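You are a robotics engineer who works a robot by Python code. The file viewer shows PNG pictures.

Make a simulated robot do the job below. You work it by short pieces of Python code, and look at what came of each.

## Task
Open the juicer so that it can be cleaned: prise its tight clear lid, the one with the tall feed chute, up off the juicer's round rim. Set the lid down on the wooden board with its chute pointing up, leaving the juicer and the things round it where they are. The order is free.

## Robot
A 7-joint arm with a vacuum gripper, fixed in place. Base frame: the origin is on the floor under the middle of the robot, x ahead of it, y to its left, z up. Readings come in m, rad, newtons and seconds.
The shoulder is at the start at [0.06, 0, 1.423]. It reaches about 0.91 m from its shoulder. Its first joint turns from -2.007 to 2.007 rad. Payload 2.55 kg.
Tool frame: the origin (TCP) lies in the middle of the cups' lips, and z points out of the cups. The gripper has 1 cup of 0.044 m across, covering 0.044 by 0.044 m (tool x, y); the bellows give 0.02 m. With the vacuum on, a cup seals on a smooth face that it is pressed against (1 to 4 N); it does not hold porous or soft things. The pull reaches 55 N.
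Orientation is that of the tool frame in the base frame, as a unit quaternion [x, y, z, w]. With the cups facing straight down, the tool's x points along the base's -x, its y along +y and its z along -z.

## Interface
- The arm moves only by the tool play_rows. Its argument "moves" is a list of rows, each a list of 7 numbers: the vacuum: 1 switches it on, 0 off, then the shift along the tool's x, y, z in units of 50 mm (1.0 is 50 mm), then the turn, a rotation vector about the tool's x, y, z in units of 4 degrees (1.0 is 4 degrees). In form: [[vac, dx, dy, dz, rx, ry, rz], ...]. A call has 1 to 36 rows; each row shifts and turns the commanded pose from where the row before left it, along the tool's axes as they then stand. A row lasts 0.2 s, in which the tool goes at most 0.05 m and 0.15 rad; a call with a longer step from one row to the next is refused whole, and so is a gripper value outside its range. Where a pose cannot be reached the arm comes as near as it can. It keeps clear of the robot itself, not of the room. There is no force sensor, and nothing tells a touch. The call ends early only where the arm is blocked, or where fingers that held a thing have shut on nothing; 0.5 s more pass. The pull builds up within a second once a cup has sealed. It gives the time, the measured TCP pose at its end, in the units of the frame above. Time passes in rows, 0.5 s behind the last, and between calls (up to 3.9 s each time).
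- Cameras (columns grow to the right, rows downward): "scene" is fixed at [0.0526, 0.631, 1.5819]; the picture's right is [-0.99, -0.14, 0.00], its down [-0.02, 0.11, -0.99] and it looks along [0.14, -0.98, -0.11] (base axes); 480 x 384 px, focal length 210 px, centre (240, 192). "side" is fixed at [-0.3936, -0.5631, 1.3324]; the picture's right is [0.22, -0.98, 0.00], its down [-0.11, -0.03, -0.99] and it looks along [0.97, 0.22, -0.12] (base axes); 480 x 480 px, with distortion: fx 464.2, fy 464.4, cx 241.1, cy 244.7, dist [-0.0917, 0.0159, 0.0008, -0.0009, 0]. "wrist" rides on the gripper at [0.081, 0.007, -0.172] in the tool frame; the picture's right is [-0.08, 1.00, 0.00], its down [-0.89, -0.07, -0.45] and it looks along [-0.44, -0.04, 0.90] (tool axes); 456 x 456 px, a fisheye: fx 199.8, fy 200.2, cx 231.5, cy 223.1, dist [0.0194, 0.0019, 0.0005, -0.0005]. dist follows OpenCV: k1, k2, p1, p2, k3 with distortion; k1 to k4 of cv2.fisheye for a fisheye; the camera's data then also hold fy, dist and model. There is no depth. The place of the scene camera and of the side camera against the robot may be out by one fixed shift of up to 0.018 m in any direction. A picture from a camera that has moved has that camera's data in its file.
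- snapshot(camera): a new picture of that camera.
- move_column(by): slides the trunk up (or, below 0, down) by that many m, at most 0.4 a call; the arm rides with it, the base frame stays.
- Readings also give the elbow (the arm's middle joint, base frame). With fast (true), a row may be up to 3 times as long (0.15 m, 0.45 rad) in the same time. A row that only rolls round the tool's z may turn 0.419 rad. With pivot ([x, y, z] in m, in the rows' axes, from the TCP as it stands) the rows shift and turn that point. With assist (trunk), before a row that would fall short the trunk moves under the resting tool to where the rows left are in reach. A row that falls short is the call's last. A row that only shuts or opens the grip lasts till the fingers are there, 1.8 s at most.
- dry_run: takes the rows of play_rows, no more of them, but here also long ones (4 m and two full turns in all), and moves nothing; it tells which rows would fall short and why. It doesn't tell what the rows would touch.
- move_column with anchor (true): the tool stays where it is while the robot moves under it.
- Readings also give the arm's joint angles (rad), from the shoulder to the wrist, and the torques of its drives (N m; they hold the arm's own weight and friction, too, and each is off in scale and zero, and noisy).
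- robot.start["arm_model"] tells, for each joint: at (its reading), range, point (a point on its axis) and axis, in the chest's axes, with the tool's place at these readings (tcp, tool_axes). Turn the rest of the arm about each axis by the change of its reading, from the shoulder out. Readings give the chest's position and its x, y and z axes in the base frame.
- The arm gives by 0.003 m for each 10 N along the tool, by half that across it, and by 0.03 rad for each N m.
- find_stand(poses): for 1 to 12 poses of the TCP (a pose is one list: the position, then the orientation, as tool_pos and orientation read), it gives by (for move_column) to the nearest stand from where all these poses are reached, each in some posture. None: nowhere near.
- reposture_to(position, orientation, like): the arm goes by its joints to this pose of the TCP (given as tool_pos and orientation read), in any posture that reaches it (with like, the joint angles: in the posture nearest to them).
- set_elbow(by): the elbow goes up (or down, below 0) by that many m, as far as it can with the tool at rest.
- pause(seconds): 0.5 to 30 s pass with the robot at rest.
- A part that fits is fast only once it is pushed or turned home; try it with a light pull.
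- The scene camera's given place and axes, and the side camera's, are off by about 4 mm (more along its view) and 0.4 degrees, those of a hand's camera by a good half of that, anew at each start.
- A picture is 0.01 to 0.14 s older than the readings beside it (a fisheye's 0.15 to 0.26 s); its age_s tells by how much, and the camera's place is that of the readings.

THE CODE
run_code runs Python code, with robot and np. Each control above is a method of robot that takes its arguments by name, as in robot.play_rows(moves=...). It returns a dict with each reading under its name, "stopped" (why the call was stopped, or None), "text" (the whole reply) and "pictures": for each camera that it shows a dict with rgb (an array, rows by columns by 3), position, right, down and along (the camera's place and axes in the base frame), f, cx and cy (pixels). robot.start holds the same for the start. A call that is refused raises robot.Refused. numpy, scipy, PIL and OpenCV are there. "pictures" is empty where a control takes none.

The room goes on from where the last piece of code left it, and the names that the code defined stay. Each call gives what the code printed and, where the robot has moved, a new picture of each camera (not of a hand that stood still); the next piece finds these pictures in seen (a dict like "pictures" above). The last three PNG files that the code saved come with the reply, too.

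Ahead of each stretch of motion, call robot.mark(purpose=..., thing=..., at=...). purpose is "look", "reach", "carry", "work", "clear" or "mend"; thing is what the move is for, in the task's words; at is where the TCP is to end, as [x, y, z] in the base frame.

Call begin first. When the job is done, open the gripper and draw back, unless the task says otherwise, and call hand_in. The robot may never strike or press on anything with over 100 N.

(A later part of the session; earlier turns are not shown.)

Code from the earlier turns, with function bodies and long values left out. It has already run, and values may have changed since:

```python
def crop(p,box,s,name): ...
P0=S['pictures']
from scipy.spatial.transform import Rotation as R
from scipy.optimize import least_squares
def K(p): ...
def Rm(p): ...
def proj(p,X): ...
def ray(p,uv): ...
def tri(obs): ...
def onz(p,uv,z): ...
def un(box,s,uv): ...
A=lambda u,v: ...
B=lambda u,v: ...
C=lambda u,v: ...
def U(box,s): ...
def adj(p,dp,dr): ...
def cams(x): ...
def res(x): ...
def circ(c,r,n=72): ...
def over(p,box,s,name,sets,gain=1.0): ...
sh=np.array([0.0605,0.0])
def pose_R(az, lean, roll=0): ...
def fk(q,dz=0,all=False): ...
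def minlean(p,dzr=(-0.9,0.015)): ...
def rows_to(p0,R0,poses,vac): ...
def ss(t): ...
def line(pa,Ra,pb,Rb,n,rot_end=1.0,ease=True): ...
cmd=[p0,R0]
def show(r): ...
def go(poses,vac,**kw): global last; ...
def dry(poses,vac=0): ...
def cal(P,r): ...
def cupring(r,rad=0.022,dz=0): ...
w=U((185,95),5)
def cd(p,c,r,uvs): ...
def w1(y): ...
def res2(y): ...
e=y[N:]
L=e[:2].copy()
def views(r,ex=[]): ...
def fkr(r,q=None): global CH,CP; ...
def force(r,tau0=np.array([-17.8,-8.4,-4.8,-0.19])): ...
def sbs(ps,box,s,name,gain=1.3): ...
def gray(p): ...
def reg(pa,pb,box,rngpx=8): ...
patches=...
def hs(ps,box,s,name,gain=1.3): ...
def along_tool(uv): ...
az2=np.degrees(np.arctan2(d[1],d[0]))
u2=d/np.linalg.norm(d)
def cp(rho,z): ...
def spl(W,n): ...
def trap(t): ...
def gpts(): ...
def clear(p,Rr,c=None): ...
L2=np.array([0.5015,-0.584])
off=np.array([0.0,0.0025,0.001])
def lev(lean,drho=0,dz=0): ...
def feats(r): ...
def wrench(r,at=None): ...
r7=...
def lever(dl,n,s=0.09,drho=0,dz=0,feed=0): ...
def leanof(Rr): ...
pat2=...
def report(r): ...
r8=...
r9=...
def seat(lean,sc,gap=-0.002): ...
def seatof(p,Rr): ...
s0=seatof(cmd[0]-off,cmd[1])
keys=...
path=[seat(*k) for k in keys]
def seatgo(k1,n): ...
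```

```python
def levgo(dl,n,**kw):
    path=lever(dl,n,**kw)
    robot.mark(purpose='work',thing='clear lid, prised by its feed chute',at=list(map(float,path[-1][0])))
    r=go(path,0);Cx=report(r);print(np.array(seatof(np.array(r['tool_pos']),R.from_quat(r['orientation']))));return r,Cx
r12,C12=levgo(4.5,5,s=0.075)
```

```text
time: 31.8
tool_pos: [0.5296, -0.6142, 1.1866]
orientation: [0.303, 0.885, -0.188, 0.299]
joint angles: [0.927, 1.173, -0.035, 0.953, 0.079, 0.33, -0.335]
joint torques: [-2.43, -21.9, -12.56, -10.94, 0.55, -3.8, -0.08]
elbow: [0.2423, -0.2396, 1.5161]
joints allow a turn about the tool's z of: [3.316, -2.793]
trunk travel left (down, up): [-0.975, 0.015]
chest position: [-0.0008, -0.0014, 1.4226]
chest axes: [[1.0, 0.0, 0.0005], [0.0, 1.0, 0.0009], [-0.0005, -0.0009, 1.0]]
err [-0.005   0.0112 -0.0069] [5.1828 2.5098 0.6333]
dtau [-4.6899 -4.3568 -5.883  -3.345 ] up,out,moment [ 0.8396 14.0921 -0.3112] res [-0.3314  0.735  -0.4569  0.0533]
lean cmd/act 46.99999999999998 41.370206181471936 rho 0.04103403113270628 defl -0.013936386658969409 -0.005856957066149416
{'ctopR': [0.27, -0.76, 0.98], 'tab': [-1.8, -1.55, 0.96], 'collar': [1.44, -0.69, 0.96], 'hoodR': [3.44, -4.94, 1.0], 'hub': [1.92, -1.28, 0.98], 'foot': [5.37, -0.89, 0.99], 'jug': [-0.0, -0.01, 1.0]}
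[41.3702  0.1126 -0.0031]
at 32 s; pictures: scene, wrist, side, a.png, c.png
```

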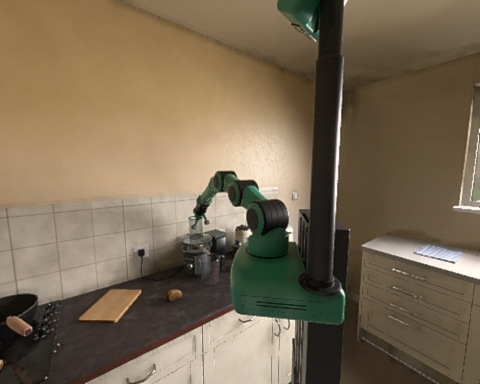

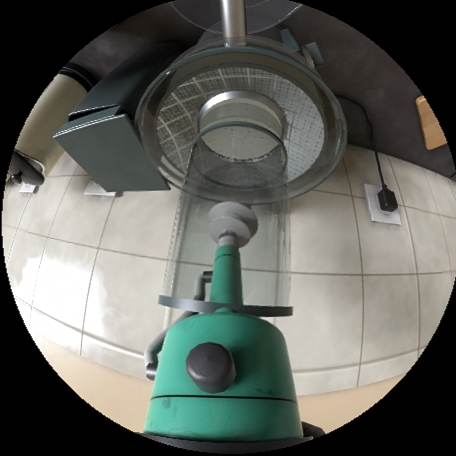

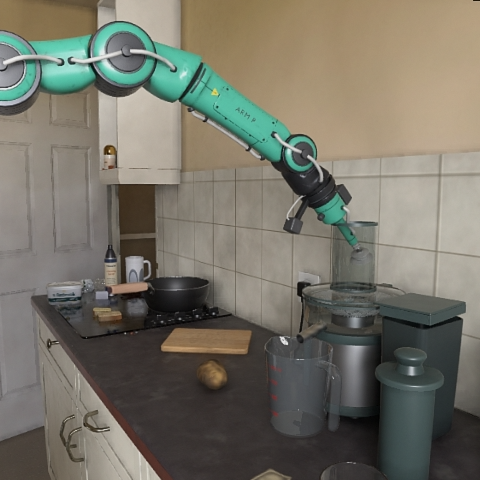

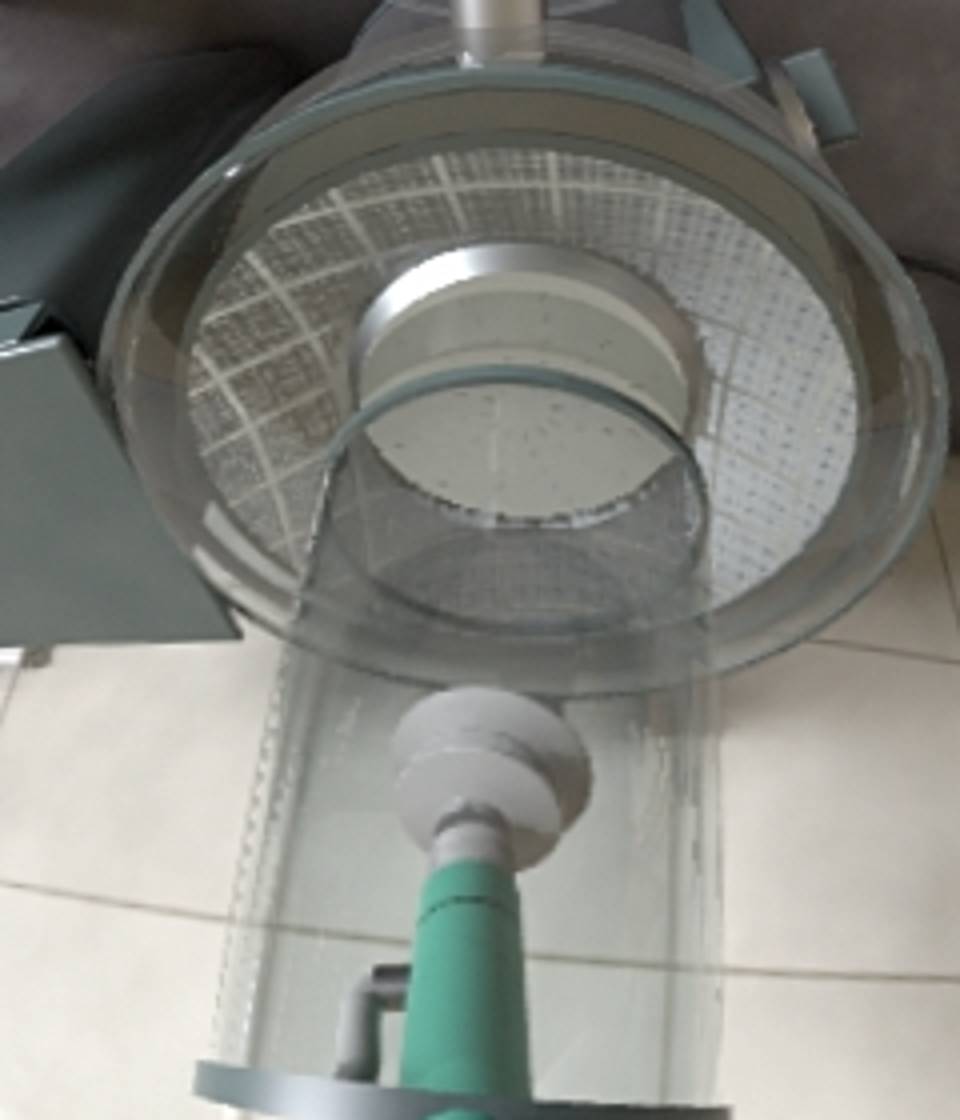

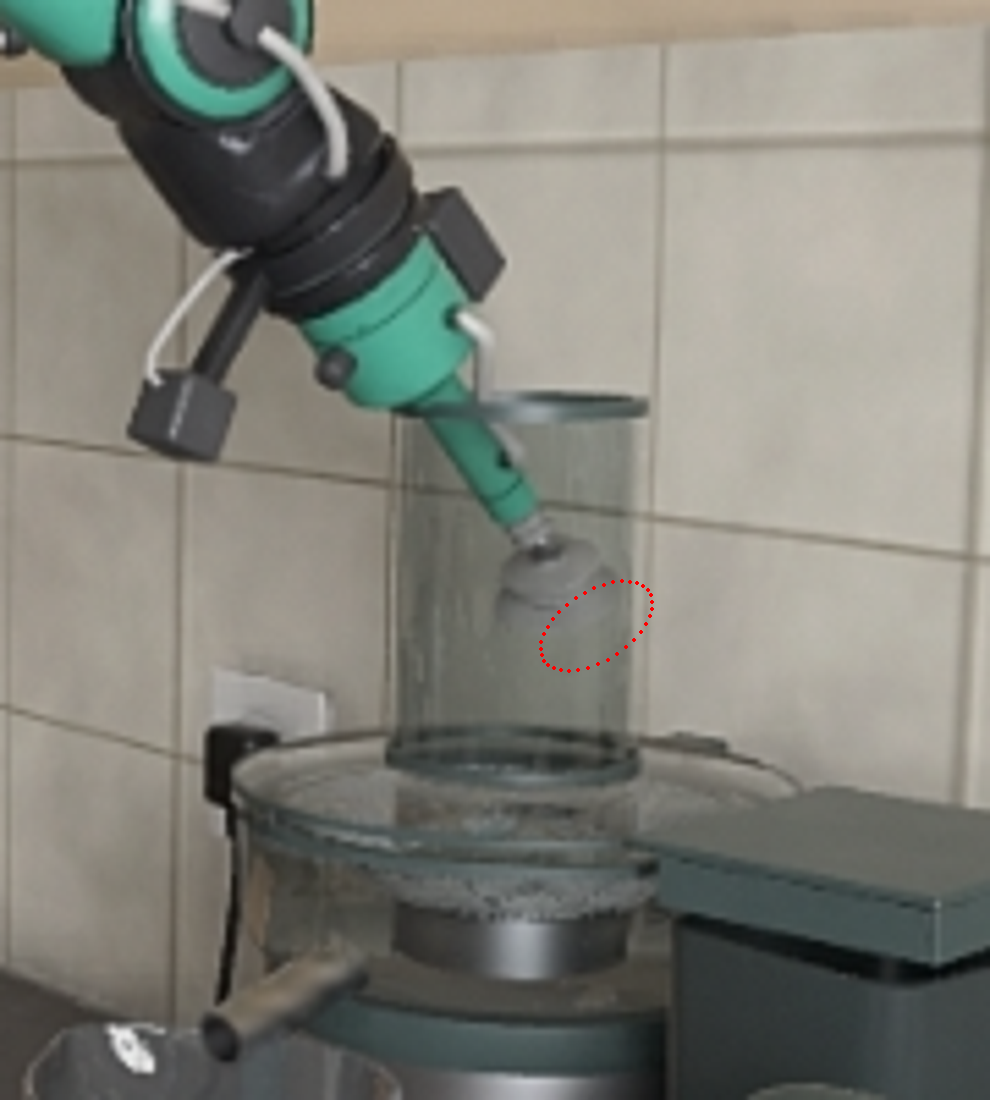

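```python
print(seatof(cmd[0]-off,cmd[1]))
keys=[(44.5,.118,.0035),(41.5,.115,.002),(38,.112,.002),(35,.108,.003),(32.5,.102,.004),(30.5,.094,.005),(30,.085,.007)]
path1=[seat(*k) for k in keys]
W=[path1[-1][0],cp(0.014,1.225),cp(0.008,1.252),cp(0.002,1.28),cp(-0.017,1.303),cp(-0.059,1.295),cp(-0.083,1.25),cp(-0.080,1.18)]
n=22;Pp=spl(W,n);t=np.arange(1,n+1)/n
path2=[(p,pose_R(az2,30+(13.5-30)*trap((tt-0.45)/0.55),-15+105*trap((tt-0.22)/0.7))) for p,tt in zip(Pp,t)]
path=path1+path2
rw=np.array(rows_to(cmd[0],cmd[1],path,0));print(np.linalg.norm(rw[:,1:4],axis=1).max(),np.linalg.norm(rw[:,4:],axis=1).max()*4)
for c in (L2,L2+0.006*u2,L2+[0.008,-0.004]): print(np.array([clear(*q,c) for q in path2]))
if dry(path,0):
    robot.mark(purpose='mend',thing='clear lid of the juicer, to grip its edge anew',at=list(map(float,path[-1][0])))
    r13=go(path,0);C13=views(r13)
    print({n_:reg(P0['side'],C13['side'],bx,12).tolist() for n_,bx in patches.items()})
    sets2=[circ([*L2,e[6]],e[7]),circ([*L2,e[4]],e[5]),circ([*L2,e[2]],e[3])]
    over(C13['wrist'],(185,95,415,305),5,'a.png',sets2,1.3)
```

```text
(np.float64(46.99999999999998), np.float64(0.11883249222797707), np.float64(-0.00041165791137998467))
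0.35398050173014295 7.787465263020329
[0.0008 0.0022 0.0041 0.0065 0.0092 0.0117 0.016  0.0189 0.022  0.0266 0.0308 0.0324 0.025  0.0166 0.0178 0.0235 0.0237 0.0228 0.0217 0.0202 0.019
 0.0181]
[0.0034 0.005  0.008  0.0125 0.0146 0.0154 0.0153 0.0139 0.0211 0.0276 0.0346 0.0348 0.0272 0.0219 0.0238 0.0295 0.0297 0.0288 0.0277 0.0262 0.025
 0.0241]
[0.0011 0.0031 0.0059 0.0105 0.0115 0.0115 0.0108 0.012  0.0211 0.0282 0.0352 0.0352 0.0282 0.0239 0.0258 0.0316 0.0317 0.031  0.0297 0.0283 0.0271
 0.0262]
every row is in reach
time: 37.9
tool_pos: [0.452, -0.5214, 1.1798]
orientation: [0.942, 0.313, 0.039, 0.11]
joint angles: [0.925, 1.044, -0.037, 1.028, 0.005, 0.871, 1.571]
joint torques: [-0.11, -16.54, -7.83, -4.75, 0.0, -0.21, -0.02]
elbow: [0.233, -0.2282, 1.5552]
joints allow a turn about the tool's z of: [1.396, -4.538]
trunk travel left (down, up): [-0.975, 0.015]
chest position: [0.0009, -0.0021, 1.4242]
chest axes: [[1.0, 0.0, -0.0009], [0.0, 1.0, 0.0011], [0.0009, -0.0011, 1.0]]
err [-0.0013 -0.0037 -0.0012] [ 0.2319 -0.1569 -0.2654]
{'ctopR': [-3.73, 0.23, 0.99], 'tab': [-7.61, -0.13, 0.97], 'collar': [-3.73, 0.68, 0.99], 'spout': [-0.43, 2.66, 0.85], 'hoodR': [-0.83, -1.31, 1.0], 'hub': [-3.7, 1.13, 0.99], 'base': [-2.58, 1.9, 1.0], 'hoodfar': [-4.53, -0.57, 0.97]}
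at 38 s; pictures: scene, wrist, side, a.png
```

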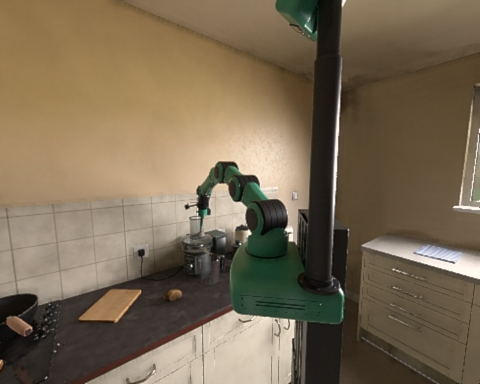

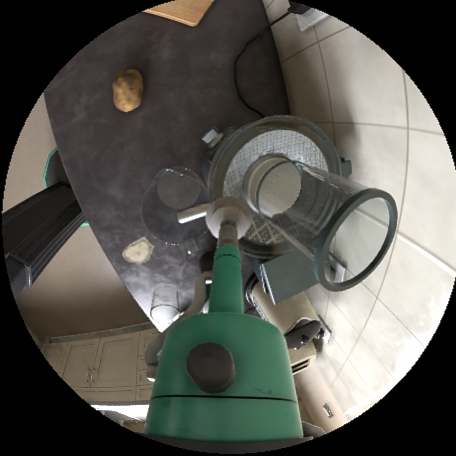

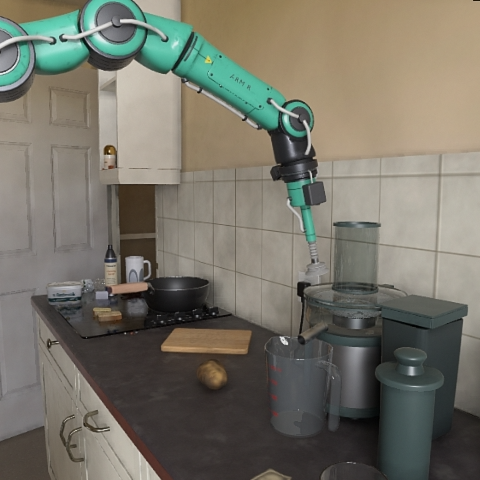

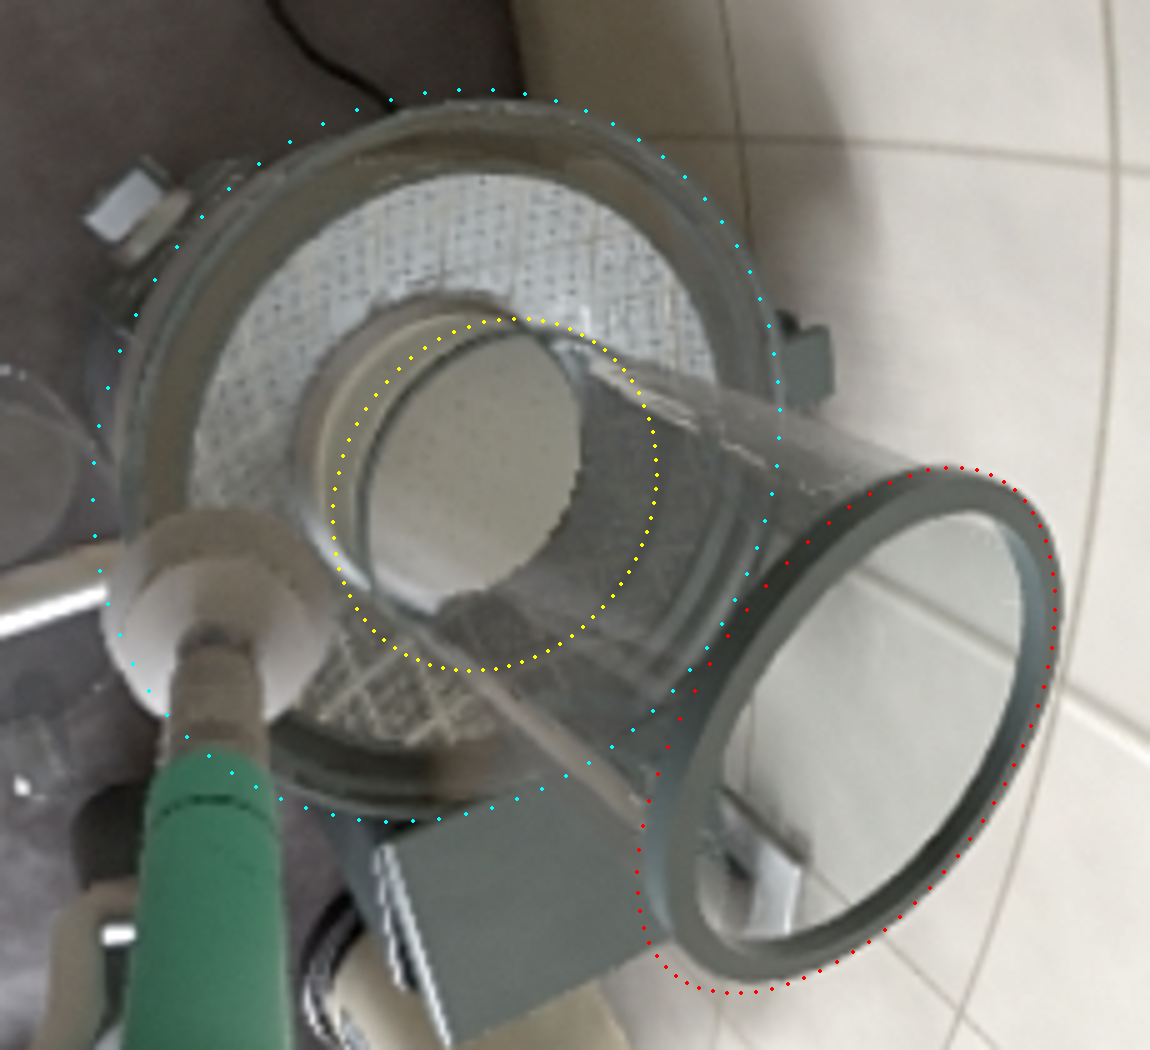

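```python
rim13=[w(*p) for p in [(480,98),(580,110),(660,160),(730,240),(768,320),(782,410),(390,110),(230,205),(165,295),(130,380),(118,460),(122,525),(300,803),(400,817)]]
top13=[w(*p) for p in [(940,464),(1025,497),(1063,600),(1035,735),(960,850),(865,942),(755,980),(668,860),(735,670),(840,532)]]
f=least_squares(lambda v:np.r_[cd(C13['wrist'],[v[0],v[1],e[2]+v[2]],e[3],rim13),0.5*cd(C13['wrist'],[v[0],v[1],e[6]+v[2]],e[7],top13)],[*L2,0],x_scale=0.01);print(f.x,f.fun.round(1))
L3=f.x[:2];print(L3-L,proj(C13['side'],[*L3,1.14])-proj(C13['side'],[*L,1.14]))
def sim(rows,ma=2.2,mj=2.2,Fs=12,om=18,ks=7500,cs=100,interp=False,x0=-0.018):
    aims=[];a=x0-0.006
    for r in rows: aims+=[a+r/2,a+r];a+=r
    x=x0;v=0;y=0;w_=0;dt=2e-4;F=[];ym=0;vi=None
    for i in range(int(1.2/dt)):
        t=i*dt
        A=np.interp(t,np.arange(len(aims)+1)*.1,[x0-.006]+aims) if interp else aims[min(int(t/.1),len(aims)-1)]
        s=x-y
        f=max(0,ks*s+cs*(v-w_)) if s>0 else 250*s
        if s>0 and vi is None: vi=v
        v+=dt*(om*om*(A-x)-2*om*v-f/ma);x+=dt*v
        w_+=dt*(f-Fs)/mj;y+=dt*w_
        if y<0:y=0;w_=0
        F.append(f);ym=max(ym,y)
    F=np.array(F);return dict(v=round(vi,2),peak=round(F.max(),1),ms20=round((F>20).sum()*dt*1e3),ms25=round((F>25).sum()*dt*1e3),lift=round(ym*1e3,1))
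for rows in ([.04],[.05,-.02],[.06,-.03],[.06,-.045],[.07,-.055],[.08,-.07],[.1,-.1]):
    print(rows,sim(rows),sim(rows,interp=True))
```

```text
[ 0.5031 -0.5887 -0.0021] [-0.2  0.4 -1.  -1.4 -0.9 -0.8  0.3  1.   0.6  0.3 -0.5 -1.6  0.9 -0.3  0.9  0.1  0.5  0.5 -0.2  0.1 -0.3 -1.1 -1.1 -0.4]
[-0.0109  0.0086] [[-4.3905  0.9917]]
[0.04] {'v': 0.17, 'peak': np.float64(17.0), 'ms20': 0, 'ms25': 0, 'lift': 1.4} {'v': np.float64(0.14), 'peak': np.float64(15.4), 'ms20': 0, 'ms25': 0, 'lift': np.float64(1.0)}
[0.05, -0.02] {'v': 0.21, 'peak': np.float64(21.8), 'ms20': 11, 'ms25': 0, 'lift': 5.8} {'v': np.float64(0.18), 'peak': np.float64(18.4), 'ms20': 0, 'ms25': 0, 'lift': np.float64(4.5)}
[0.06, -0.03] {'v': 0.22, 'peak': np.float64(23.7), 'ms20': 19, 'ms25': 0, 'lift': 11.7} {'v': np.float64(0.2), 'peak': np.float64(21.0), 'ms20': 10, 'ms25': 0, 'lift': np.float64(10.3)}
[0.06, -0.045] {'v': 0.22, 'peak': np.float64(23.7), 'ms20': 19, 'ms25': 0, 'lift': 11.1} {'v': np.float64(0.2), 'peak': np.float64(21.0), 'ms20': 10, 'ms25': 0, 'lift': np.float64(9.0)}
[0.07, -0.055] {'v': 0.17, 'peak': np.float64(23.7), 'ms20': 25, 'ms25': 0, 'lift': 17.3} {'v': np.float64(0.23), 'peak': np.float64(23.3), 'ms20': 16, 'ms25': 0, 'lift': np.float64(15.3)}
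[0.08, -0.07] {'v': 0.2, 'peak': np.float64(22.8), 'ms20': 29, 'ms25': 0, 'lift': 23.7} {'v': np.float64(0.25), 'peak': np.float64(25.7), 'ms20': 20, 'ms25': 7, 'lift': np.float64(21.7)}
[0.1, -0.1] {'v': 0.29, 'peak': np.float64(29.1), 'ms20': 47, 'ms25': 9, 'lift': 39.6} {'v': np.float64(0.3), 'peak': np.float64(29.8), 'ms20': 25, 'ms25': 15, 'lift': np.float64(34.9)}
at 38 s; pictures: none, as the robot has not moved
```

```python
import itertools
def simv(R_,mode,ma=2.2,mj=1.5,Fs=13,om=18,ks=7000,cs=80,a0=-0.024):
    R_=np.array(R_);n=len(R_);cum=a0+np.c_[np.zeros(n),np.cumsum(R_,1)]
    aims=np.zeros((n,2*R_.shape[1]+1));aims[:,0::2]=cum;aims[:,1::2]=(cum[:,1:]+cum[:,:-1])/2
    aims=np.c_[aims,np.repeat(aims[:,-1:],12,1)]
    x=np.full(n,-0.018);v=np.zeros(n);y=np.zeros(n);w_=np.zeros(n);dt=2.5e-4;ym=y.copy();pk=y.copy();ff=y.copy();pf=y.copy();mn=y.copy();Af=np.full(n,a0)
    for i in range(int(1.3/dt)):
        t=i*dt;k=int(t/.1);fr=t/.1-k
        A=aims[:,k+1] if mode!=1 else aims[:,k]*(1-fr)+aims[:,k+1]*fr
        if mode==2: Af+=dt*(A-Af)/0.09;A=Af
        s=x-y;sv=v-w_
        f=np.where(s>0,np.maximum(0,ks*s+cs*sv),250*s+np.where(s<-.02,np.minimum(0,ks*(s+.02)+cs*sv),0))
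        v=v+dt*(om*om*(A-x)-2*om*v-f/ma);x=x+dt*v
        w_=w_+dt*(f-Fs)/mj;y=y+dt*w_;w_=np.where(y<0,0,w_);y=np.maximum(y,0)
        ff+=dt*(f-ff)/0.015;ym=np.maximum(ym,y);pk=np.maximum(pk,f);pf=np.maximum(pf,ff);mn=np.minimum(mn,f)
    return np.c_[pk,pf,ym*1e3,mn]
Rs=np.array([[-a,a+b,-c,c-b+0.022] for a in(0,.015,.03,.045) for b in np.arange(.04,.095,.005) for c in(.03,.06,.09,.12)])
O=[simv(Rs,m) for m in(0,1,2)]
for lim in(6,9,13):
    ok=np.where(O[0][:,2]<lim)[0];sc=sum(o[ok,1] for o in O)
    for i in ok[np.argsort(-sc)[:4]]: print(lim,Rs[i],*[o[i].round(1) for o in O])
    ok=np.where((O[0][:,2]<lim)&(Rs[:,0]==0))[0];sc=sum(o[ok,1] for o in O)
    for i in ok[np.argsort(-sc)[:2]]: print(lim,'nopre',Rs[i],*[o[i].round(1) for o in O])
```

```text
6 [-0.015  0.065 -0.03   0.002] [ 21.6  14.6   5.1 -13.3] [ 19.9  13.9   3.6 -12.4] [ 14.1  11.1   0.1 -10.5]
6 [ 0.     0.05  -0.03   0.002] [19.6 14.2  5.  -4.5] [17.3 13.6  3.3 -4.5] [14.7 11.6  0.4 -4.5]
6 [-0.03   0.08  -0.03   0.002] [ 22.8  14.9   4.9 -23.7] [ 20.9  13.9   3.5 -22. ] [ 12.9  10.4   0.  -18. ]
6 [ 0.     0.05  -0.06   0.032] [19.6 14.2  4.8 -5. ] [17.3 13.6  2.8 -4.7] [14.4 11.   0.2 -4.5]
6 nopre [ 0.     0.05  -0.03   0.002] [19.6 14.2  5.  -4.5] [17.3 13.6  3.3 -4.5] [14.7 11.6  0.4 -4.5]
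6 nopre [ 0.     0.05  -0.06   0.032] [19.6 14.2  4.8 -5. ] [17.3 13.6  2.8 -4.7] [14.4 11.   0.2 -4.5]
9 [-0.045  0.1   -0.03  -0.003] [ 26.3  16.5   7.2 -34.1] [ 24.   15.3   5.8 -31.5] [ 14.8  11.5   0.4 -25.6]
9 [-0.03   0.085 -0.03  -0.003] [ 25.1  16.2   7.5 -23.7] [ 23.1  15.3   6.  -21.9] [ 15.5  11.7   0.8 -18. ]
9 [-0.015  0.07  -0.03  -0.003] [ 23.6  15.8   7.7 -13.3] [ 21.2  15.1   6.1 -12.3] [ 16.2  12.1   1.2 -10.5]
9 [ 0.     0.055 -0.03  -0.003] [20.8 15.2  7.7 -4.5] [18.1 14.2  5.8 -4.5] [16.1 12.5  1.4 -4.5]
9 nopre [ 0.     0.055 -0.03  -0.003] [20.8 15.2  7.7 -4.5] [18.1 14.2  5.8 -4.5] [16.1 12.5  1.4 -4.5]
9 nopre [ 0.     0.055 -0.06   0.027] [20.8 15.2  7.4 -4.5] [18.1 14.2  4.8 -4.5] [16.1 12.3  1.1 -4.5]
13 [-0.045  0.11  -0.06   0.017] [ 30.9  19.1  11.9 -34.1] [ 27.7  17.7   9.3 -31.5] [ 17.4  12.1   1.4 -25.6]
13 [-0.03   0.095 -0.06   0.017] [ 28.9  18.5  12.4 -23.7] [ 25.4  17.4   9.8 -21.9] [ 18.8  12.8   2.2 -18. ]
13 [-0.015  0.08  -0.06   0.017] [ 26.5  17.9  13.  -13.3] [ 23.   16.6  10.2 -12.3] [ 19.6  13.5   3.2 -10.4]
13 [-0.03   0.095 -0.09   0.047] [ 28.9  18.5  11.9 -32.3] [ 25.4  17.4   8.4 -26. ] [ 17.9  11.9   1.3 -18. ]
13 nopre [ 0.     0.065 -0.09   0.047] [ 22.1  17.   12.8 -32.4] [ 20.   15.1   9.3 -26.1] [18.1 13.9  3.4 -5. ]
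13 nopre [ 0.     0.065 -0.12   0.077] [ 22.1  17.   12.6 -57.8] [ 20.   15.1   8.7 -50.1] [ 18.1  13.9   3.1 -32.9]
at 38 s; pictures: none, as the robot has not moved
```

```python
L3=np.array([0.5033,-0.5892]);d=L3-sh;az3=np.degrees(np.arctan2(d[1],d[0]));u3=d/np.linalg.norm(d)
off=np.array([0.0012,0.0033,0.0012])
Rg=pose_R(az3,13.8,90);z=Rg.as_matrix()[:,2];g=np.array([*(L3-0.0675*u3),1.1375])+off
path=line(cmd[0],cmd[1],g+0.021*z,Rg,10,rot_end=0.5)
if dry(path+[(g+0.021*z+[0,0,0.058],Rg)],1):
    robot.mark(purpose='reach',thing='clear lid of the juicer',at=list(map(float,path[-1][0])))
    r14=go(path,1);force(r14);C14=views(r14)
    print({n_:reg(C13['side'],C14['side'],bx,6).tolist() for n_,bx in pat2.items()})
    over(C14['wrist'],(165,85,415,305),4.5,'a.png',[cupring(r14)],1.3)
    over(C14['side'],(280,200,425,345),7,'c.png',[cupring(r14)],1.1)
```

```text
every row is in reach
time: 40.2
tool_pos: [0.4639, -0.5352, 1.1335]
orientation: [0.942, 0.314, 0.037, 0.112]
joint angles: [0.923, 1.309, -0.091, 0.749, 0.0, 0.946, 1.576]
joint torques: [1.86, 15.43, 11.49, 11.11, -1.12, -0.09, 0.01]
elbow: [0.2478, -0.2468, 1.4872]
joints allow a turn about the tool's z of: [1.396, -4.538]
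trunk travel left (down, up): [-0.975, 0.015]
chest position: [-0.0058, 0.0074, 1.4241]
chest axes: [[1.0, 0.0001, 0.0041], [-0.0001, 1.0, -0.0058], [-0.0041, 0.0058, 1.0]]
err [-0.0031  0.0007  0.0152] [ 0.1793  0.1796 -0.0603]
push down, push inward [ 51.9161 -13.1873] res [ 1.7247 -3.2119  1.3704  0.3043] | w/o j6 [ 53.1924 -15.46  ] [ 1.5141 -3.1348  1.7001  0.8267]
{'ctopR': [-0.03, -0.01, 1.0], 'tab': [-0.0, 0.0, 1.0], 'collar': [-0.0, 0.01, 1.0], 'hoodR': [-0.01, -0.02, 1.0], 'hub': [-0.04, 0.0, 1.0], 'foot': [-0.06, -0.02, 1.0], 'jug': [-0.0, 0.01, 1.0]}
at 40 s; pictures: scene, wrist, side, a.png, c.png
```

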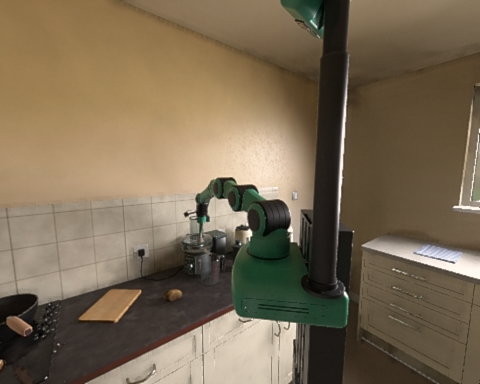

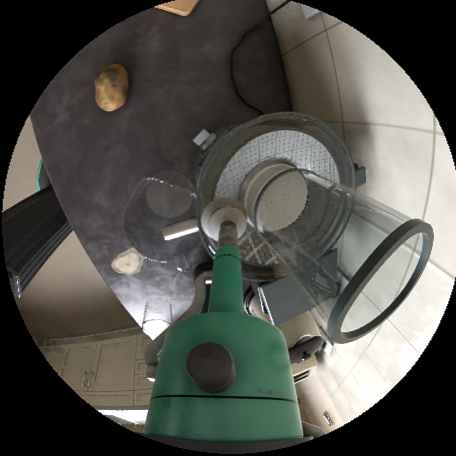

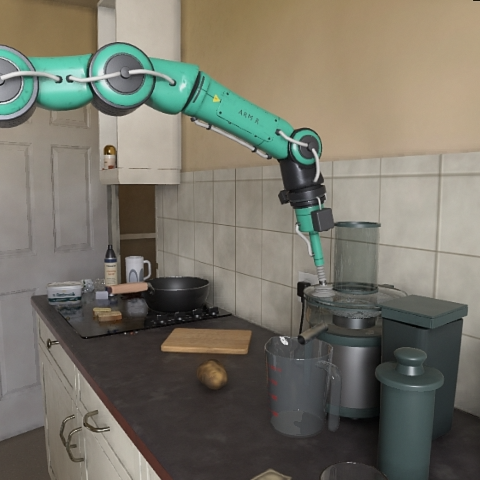

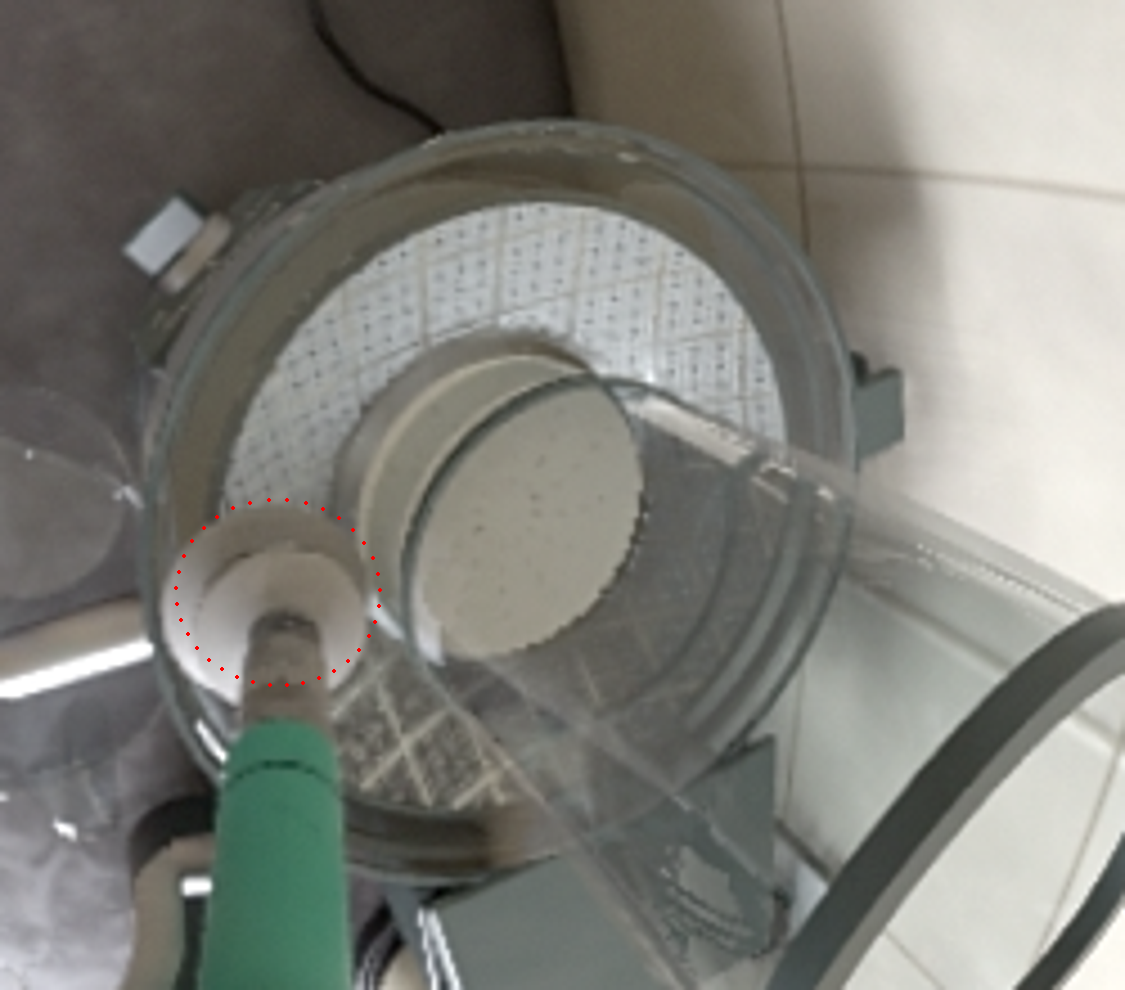

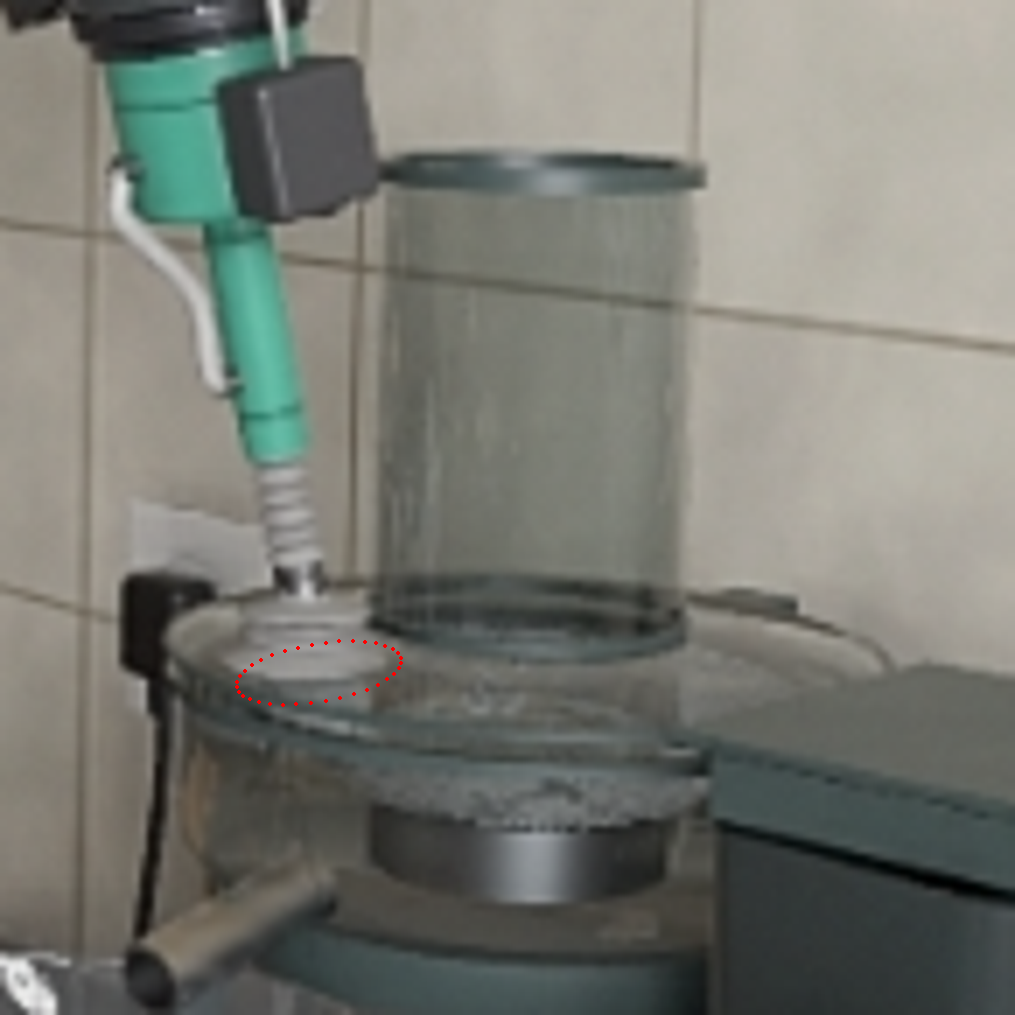

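```python
path=line(cmd[0],cmd[1],cmd[0]+0.005*z,Rg,3)
robot.mark(purpose='work',thing='clear lid of the juicer',at=list(map(float,path[-1][0])))
r15=go(path,1);force(r15);C15=views(r15)
print({n_:reg(C13['side'],C15['side'],bx,6).tolist() for n_,bx in pat2.items()})
hs([C13['wrist'],C14['wrist'],C15['wrist']],(185,170,275,300),6,'b.png')
```

```text
time: 41.2
tool_pos: [0.4654, -0.5354, 1.1331]
orientation: [0.942, 0.314, 0.037, 0.112]
joint angles: [0.923, 1.33, -0.096, 0.724, -0.002, 0.955, 1.576]
joint torques: [1.82, 17.1, 12.49, 11.59, -1.08, -0.72, 0.02]
elbow: [0.2466, -0.2488, 1.479]
joints allow a turn about the tool's z of: [1.396, -4.538]
trunk travel left (down, up): [-0.975, 0.015]
chest position: [-0.0069, 0.0091, 1.4238]
chest axes: [[1.0, 0.0001, 0.0046], [0.0, 1.0, -0.0065], [-0.0046, 0.0065, 1.0]]
err [-0.0023  0.0015  0.0196] [ 0.1793  0.1796 -0.0603]
push down, push inward [ 55.585  -16.2297] res [ 1.6978 -3.2322  1.4584  0.2357] | w/o j6 [ 56.6159 -18.0692] [ 1.5309 -3.1714  1.7193  0.6583]
{'ctopR': [-0.01, -0.0, 1.0], 'tab': [-0.01, -0.01, 1.0], 'collar': [0.0, 0.01, 1.0], 'hoodR': [-0.01, -0.03, 1.0], 'hub': [-0.02, 0.0, 1.0], 'foot': [-0.09, -0.03, 1.0], 'jug': [-0.01, 0.01, 1.0]}
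at 41 s; pictures: scene, wrist, side, b.png
```

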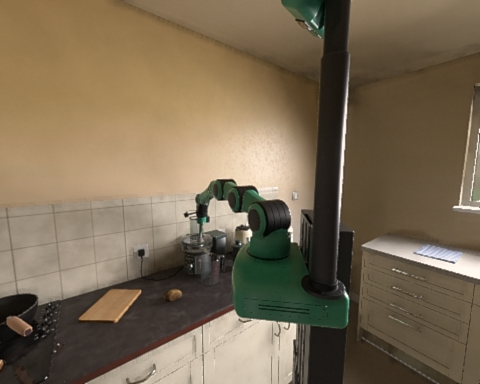

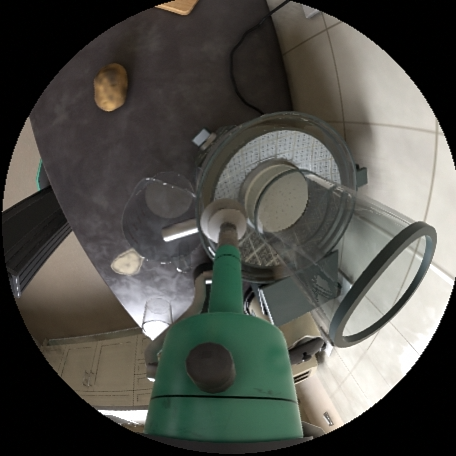

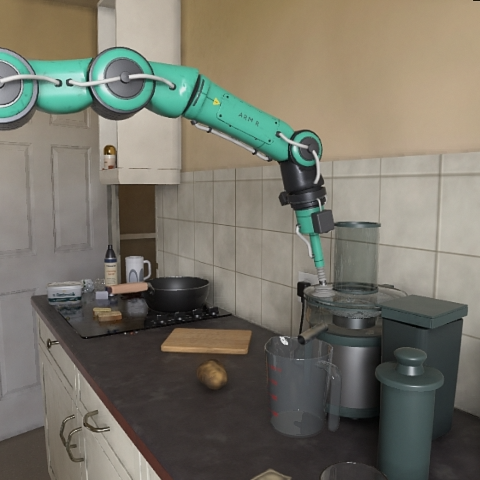

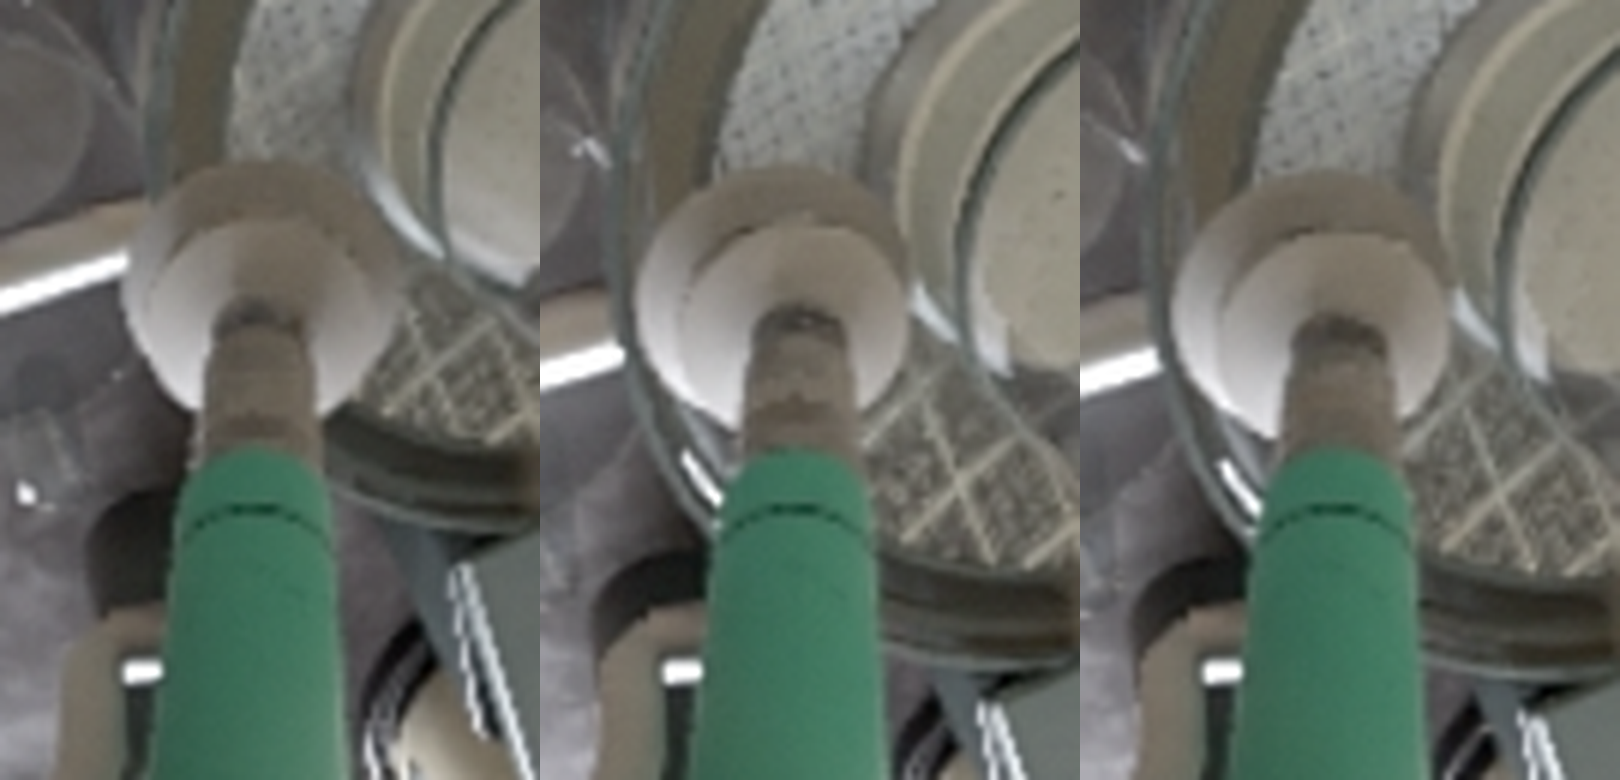

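```python
def simv(R_,mode,ma=2.9,mj=2.5,Fs=24,om=18,ks=10000,cs=100,a0=-0.006,x0=-0.0045,tl=0.1):
    R_=np.array(R_);n=len(R_);cum=a0+np.c_[np.zeros(n),np.cumsum(R_,1)]
    aims=np.zeros((n,2*R_.shape[1]+1));aims[:,0::2]=cum;aims[:,1::2]=(cum[:,1:]+cum[:,:-1])/2
    aims=np.c_[aims,np.repeat(aims[:,-1:],20,1)]
    x=np.full(n,x0);v=np.zeros(n);y=np.zeros(n);w_=np.zeros(n);dt=2.5e-4;ym=y.copy();pk=y.copy();ff=y.copy();pf=y.copy();mn=y.copy();fa=y.copy();Af=np.full(n,a0)
    for i in range(int(1.6/dt)):
        t=i*dt;k=int(t/.1);fr=t/.1-k
        A=aims[:,k+1] if mode!=1 else aims[:,k]*(1-fr)+aims[:,k+1]*fr
        if mode==2: Af+=dt*(A-Af)/0.09;A=Af
        s=x-y;sv=v-w_
        f=np.where(s>0,np.maximum(0,ks*s+cs*sv),250*s+np.where(s<-.02,np.minimum(0,ks*(s+.02)+cs*sv),0))
        fa+=dt*(f-fa)/tl
        v=v+dt*(om*om*(A-0.00037*fa-x)-2*om*v-f/ma);x=x+dt*v
        w_=w_+dt*(f-Fs)/mj;y=y+dt*w_;w_=np.where(y<0,0,w_);y=np.maximum(y,0)
        ff+=dt*(f-ff)/0.015;ym=np.maximum(ym,y);pk=np.maximum(pk,f);pf=np.maximum(pf,ff);mn=np.minimum(mn,f)
    return np.c_[pk,pf,ym*1e3,mn]
Rs=np.array([[-a,0,a+b,-c,c-b+0.026] for a in(0,.02,.035,.05) for b in np.arange(.04,.11,.005) for c in(.03,.06,.09)])
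O=[simv(Rs,m) for m in(0,1,2)]
for lim in(8,12,16,24):
    for a in (0,.02,.035):
        ok=np.where((O[0][:,2]<lim)&(Rs[:,0]==-a))[0];sc=sum(o[ok,1] for o in O)
        for i in ok[np.argsort(-sc)[:1]]: print(lim,Rs[i],*[o[i].round(1) for o in O])
```

```text
8 [ 0.     0.     0.055 -0.06   0.031] [31.2 29.   7.6 -2.3] [27.4 27.   4.8 -1.6] [25.5 24.9  0.7 -1.1]
8 [-0.02   0.     0.065 -0.03   0.011] [36.  28.   6.8 -4.9] [31.8 25.5  4.5 -4.9] [28.6 23.1  1.  -4.6]
8 [-0.035  0.     0.08  -0.03   0.011] [ 39.   29.    7.7 -26.6] [ 34.8  27.3   5.5 -24.7] [ 29.7  22.9   1.2 -18.9]
12 [ 0.     0.     0.06  -0.03  -0.004] [33.8 31.  11.4 -1.1] [27.7 27.5 10.2 -1.1] [26.1 25.7  4.3 -1.1]
12 [-0.02   0.     0.075 -0.09   0.061] [ 37.7  30.5  11.2 -35. ] [ 34.3  27.    7.7 -22. ] [31.3 24.9  2.5 -4.6]
12 [-0.035  0.     0.085 -0.03   0.006] [ 40.6  30.4  10.2 -26.6] [ 35.9  28.    7.9 -24.7] [ 31.7  24.2   2.2 -18.9]
16 [ 0.     0.     0.065 -0.03  -0.009] [34.8 31.8 15.4 -1.1] [28.  27.8 14.3 -1.1] [26.6 26.3  7.8 -1.1]
16 [-0.02   0.     0.08  -0.09   0.056] [ 38.   31.7  13.6 -29.6] [35.5 27.7 10.3 -9.4] [32.4 25.7  3.8 -4.6]
16 [-0.035  0.     0.095 -0.06   0.026] [ 42.4  32.9  15.1 -26.6] [ 38.2  29.4  11.9 -24.7] [ 34.7  26.4   4.2 -18.9]
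24 [ 0.     0.     0.075 -0.06   0.011] [36.7 33.3 21.5 -1.1] [28.6 28.4 19.2 -1.1] [27.7 27.3 10.6 -1.1]
24 [-0.02   0.     0.095 -0.06   0.011] [36.2 33.1 23.2 -4.9] [39.1 29.9 21.4 -4.9] [35.4 27.8 11.5 -4.6]
24 [-0.035  0.     0.11  -0.06   0.011] [ 42.7  36.1  23.7 -26.6] [ 41.5  31.5  21.7 -24.7] [ 38.5  29.1  11.  -18.9]
at 41 s; pictures: none, as the robot has not moved
```

```python
Rt=pose_R(az3,14.5,90);c0=cmd[0].copy();c0[:2]+=0.001*u3
path=[(c0+[0,0,-0.014],pose_R(az3,14.1,90)),(c0+[0,0,-0.028],Rt),(c0+[0,0,-0.029],Rt),(c0+[0,0,0.058],Rt),(c0+[0,0,0.008],Rt),(c0+[0,0,0.028],Rt)]
if dry(path,1):
    robot.mark(purpose='work',thing='clear lid of the juicer, prised up at its edge',at=list(map(float,path[-1][0])))
    r16=go(path,1,fast=True);force(r16);C16=views(r16)
    print({n_:reg(C13['side'],C16['side'],bx,12).tolist() for n_,bx in pat2.items()})
    over(C16['wrist'],(165,85,415,305),4.5,'a.png',[cupring(r16)],1.3)
    over(C16['side'],(280,200,425,345),7,'c.png',[cupring(r16)],1.1)
```

```text
every row is in reach
time: 42.8
tool_pos: [0.4653, -0.5352, 1.1294]
orientation: [0.944, 0.312, 0.032, 0.107]
joint angles: [0.922, 1.258, -0.056, 0.796, -0.007, 0.918, 1.587]
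joint torques: [1.07, -5.32, -0.85, 0.75, -0.54, -0.18, -0.11]
elbow: [0.2464, -0.2474, 1.4942]
joints allow a turn about the tool's z of: [1.396, -4.538]
trunk travel left (down, up): [-0.975, 0.015]
chest position: [0.0016, -0.0001, 1.4226]
chest axes: [[1.0, -0.0001, -0.0007], [0.0001, 1.0, 0.0], [0.0007, 0.0, 1.0]]
err [-0.003   0.0025 -0.0121] [ 1.1342  1.3001 -0.3937]
push down, push inward [20.0302 -5.4866] res [ 0.6355 -1.039   0.2766  0.2541] | w/o j6 [21.0239 -7.1896] [ 0.4684 -0.9758  0.5373  0.6471]
{'ctopR': [1.16, -0.44, 0.97], 'tab': [-0.88, 0.9, 0.98], 'collar': [-0.49, -0.32, 0.87], 'hoodR': [-0.77, -0.01, 0.99], 'hub': [-1.35, -1.75, 0.97], 'foot': [-2.62, -0.86, 0.99], 'jug': [-1.64, 0.58, 0.99]}
at 43 s; pictures: scene, wrist, side, a.png, c.png
```

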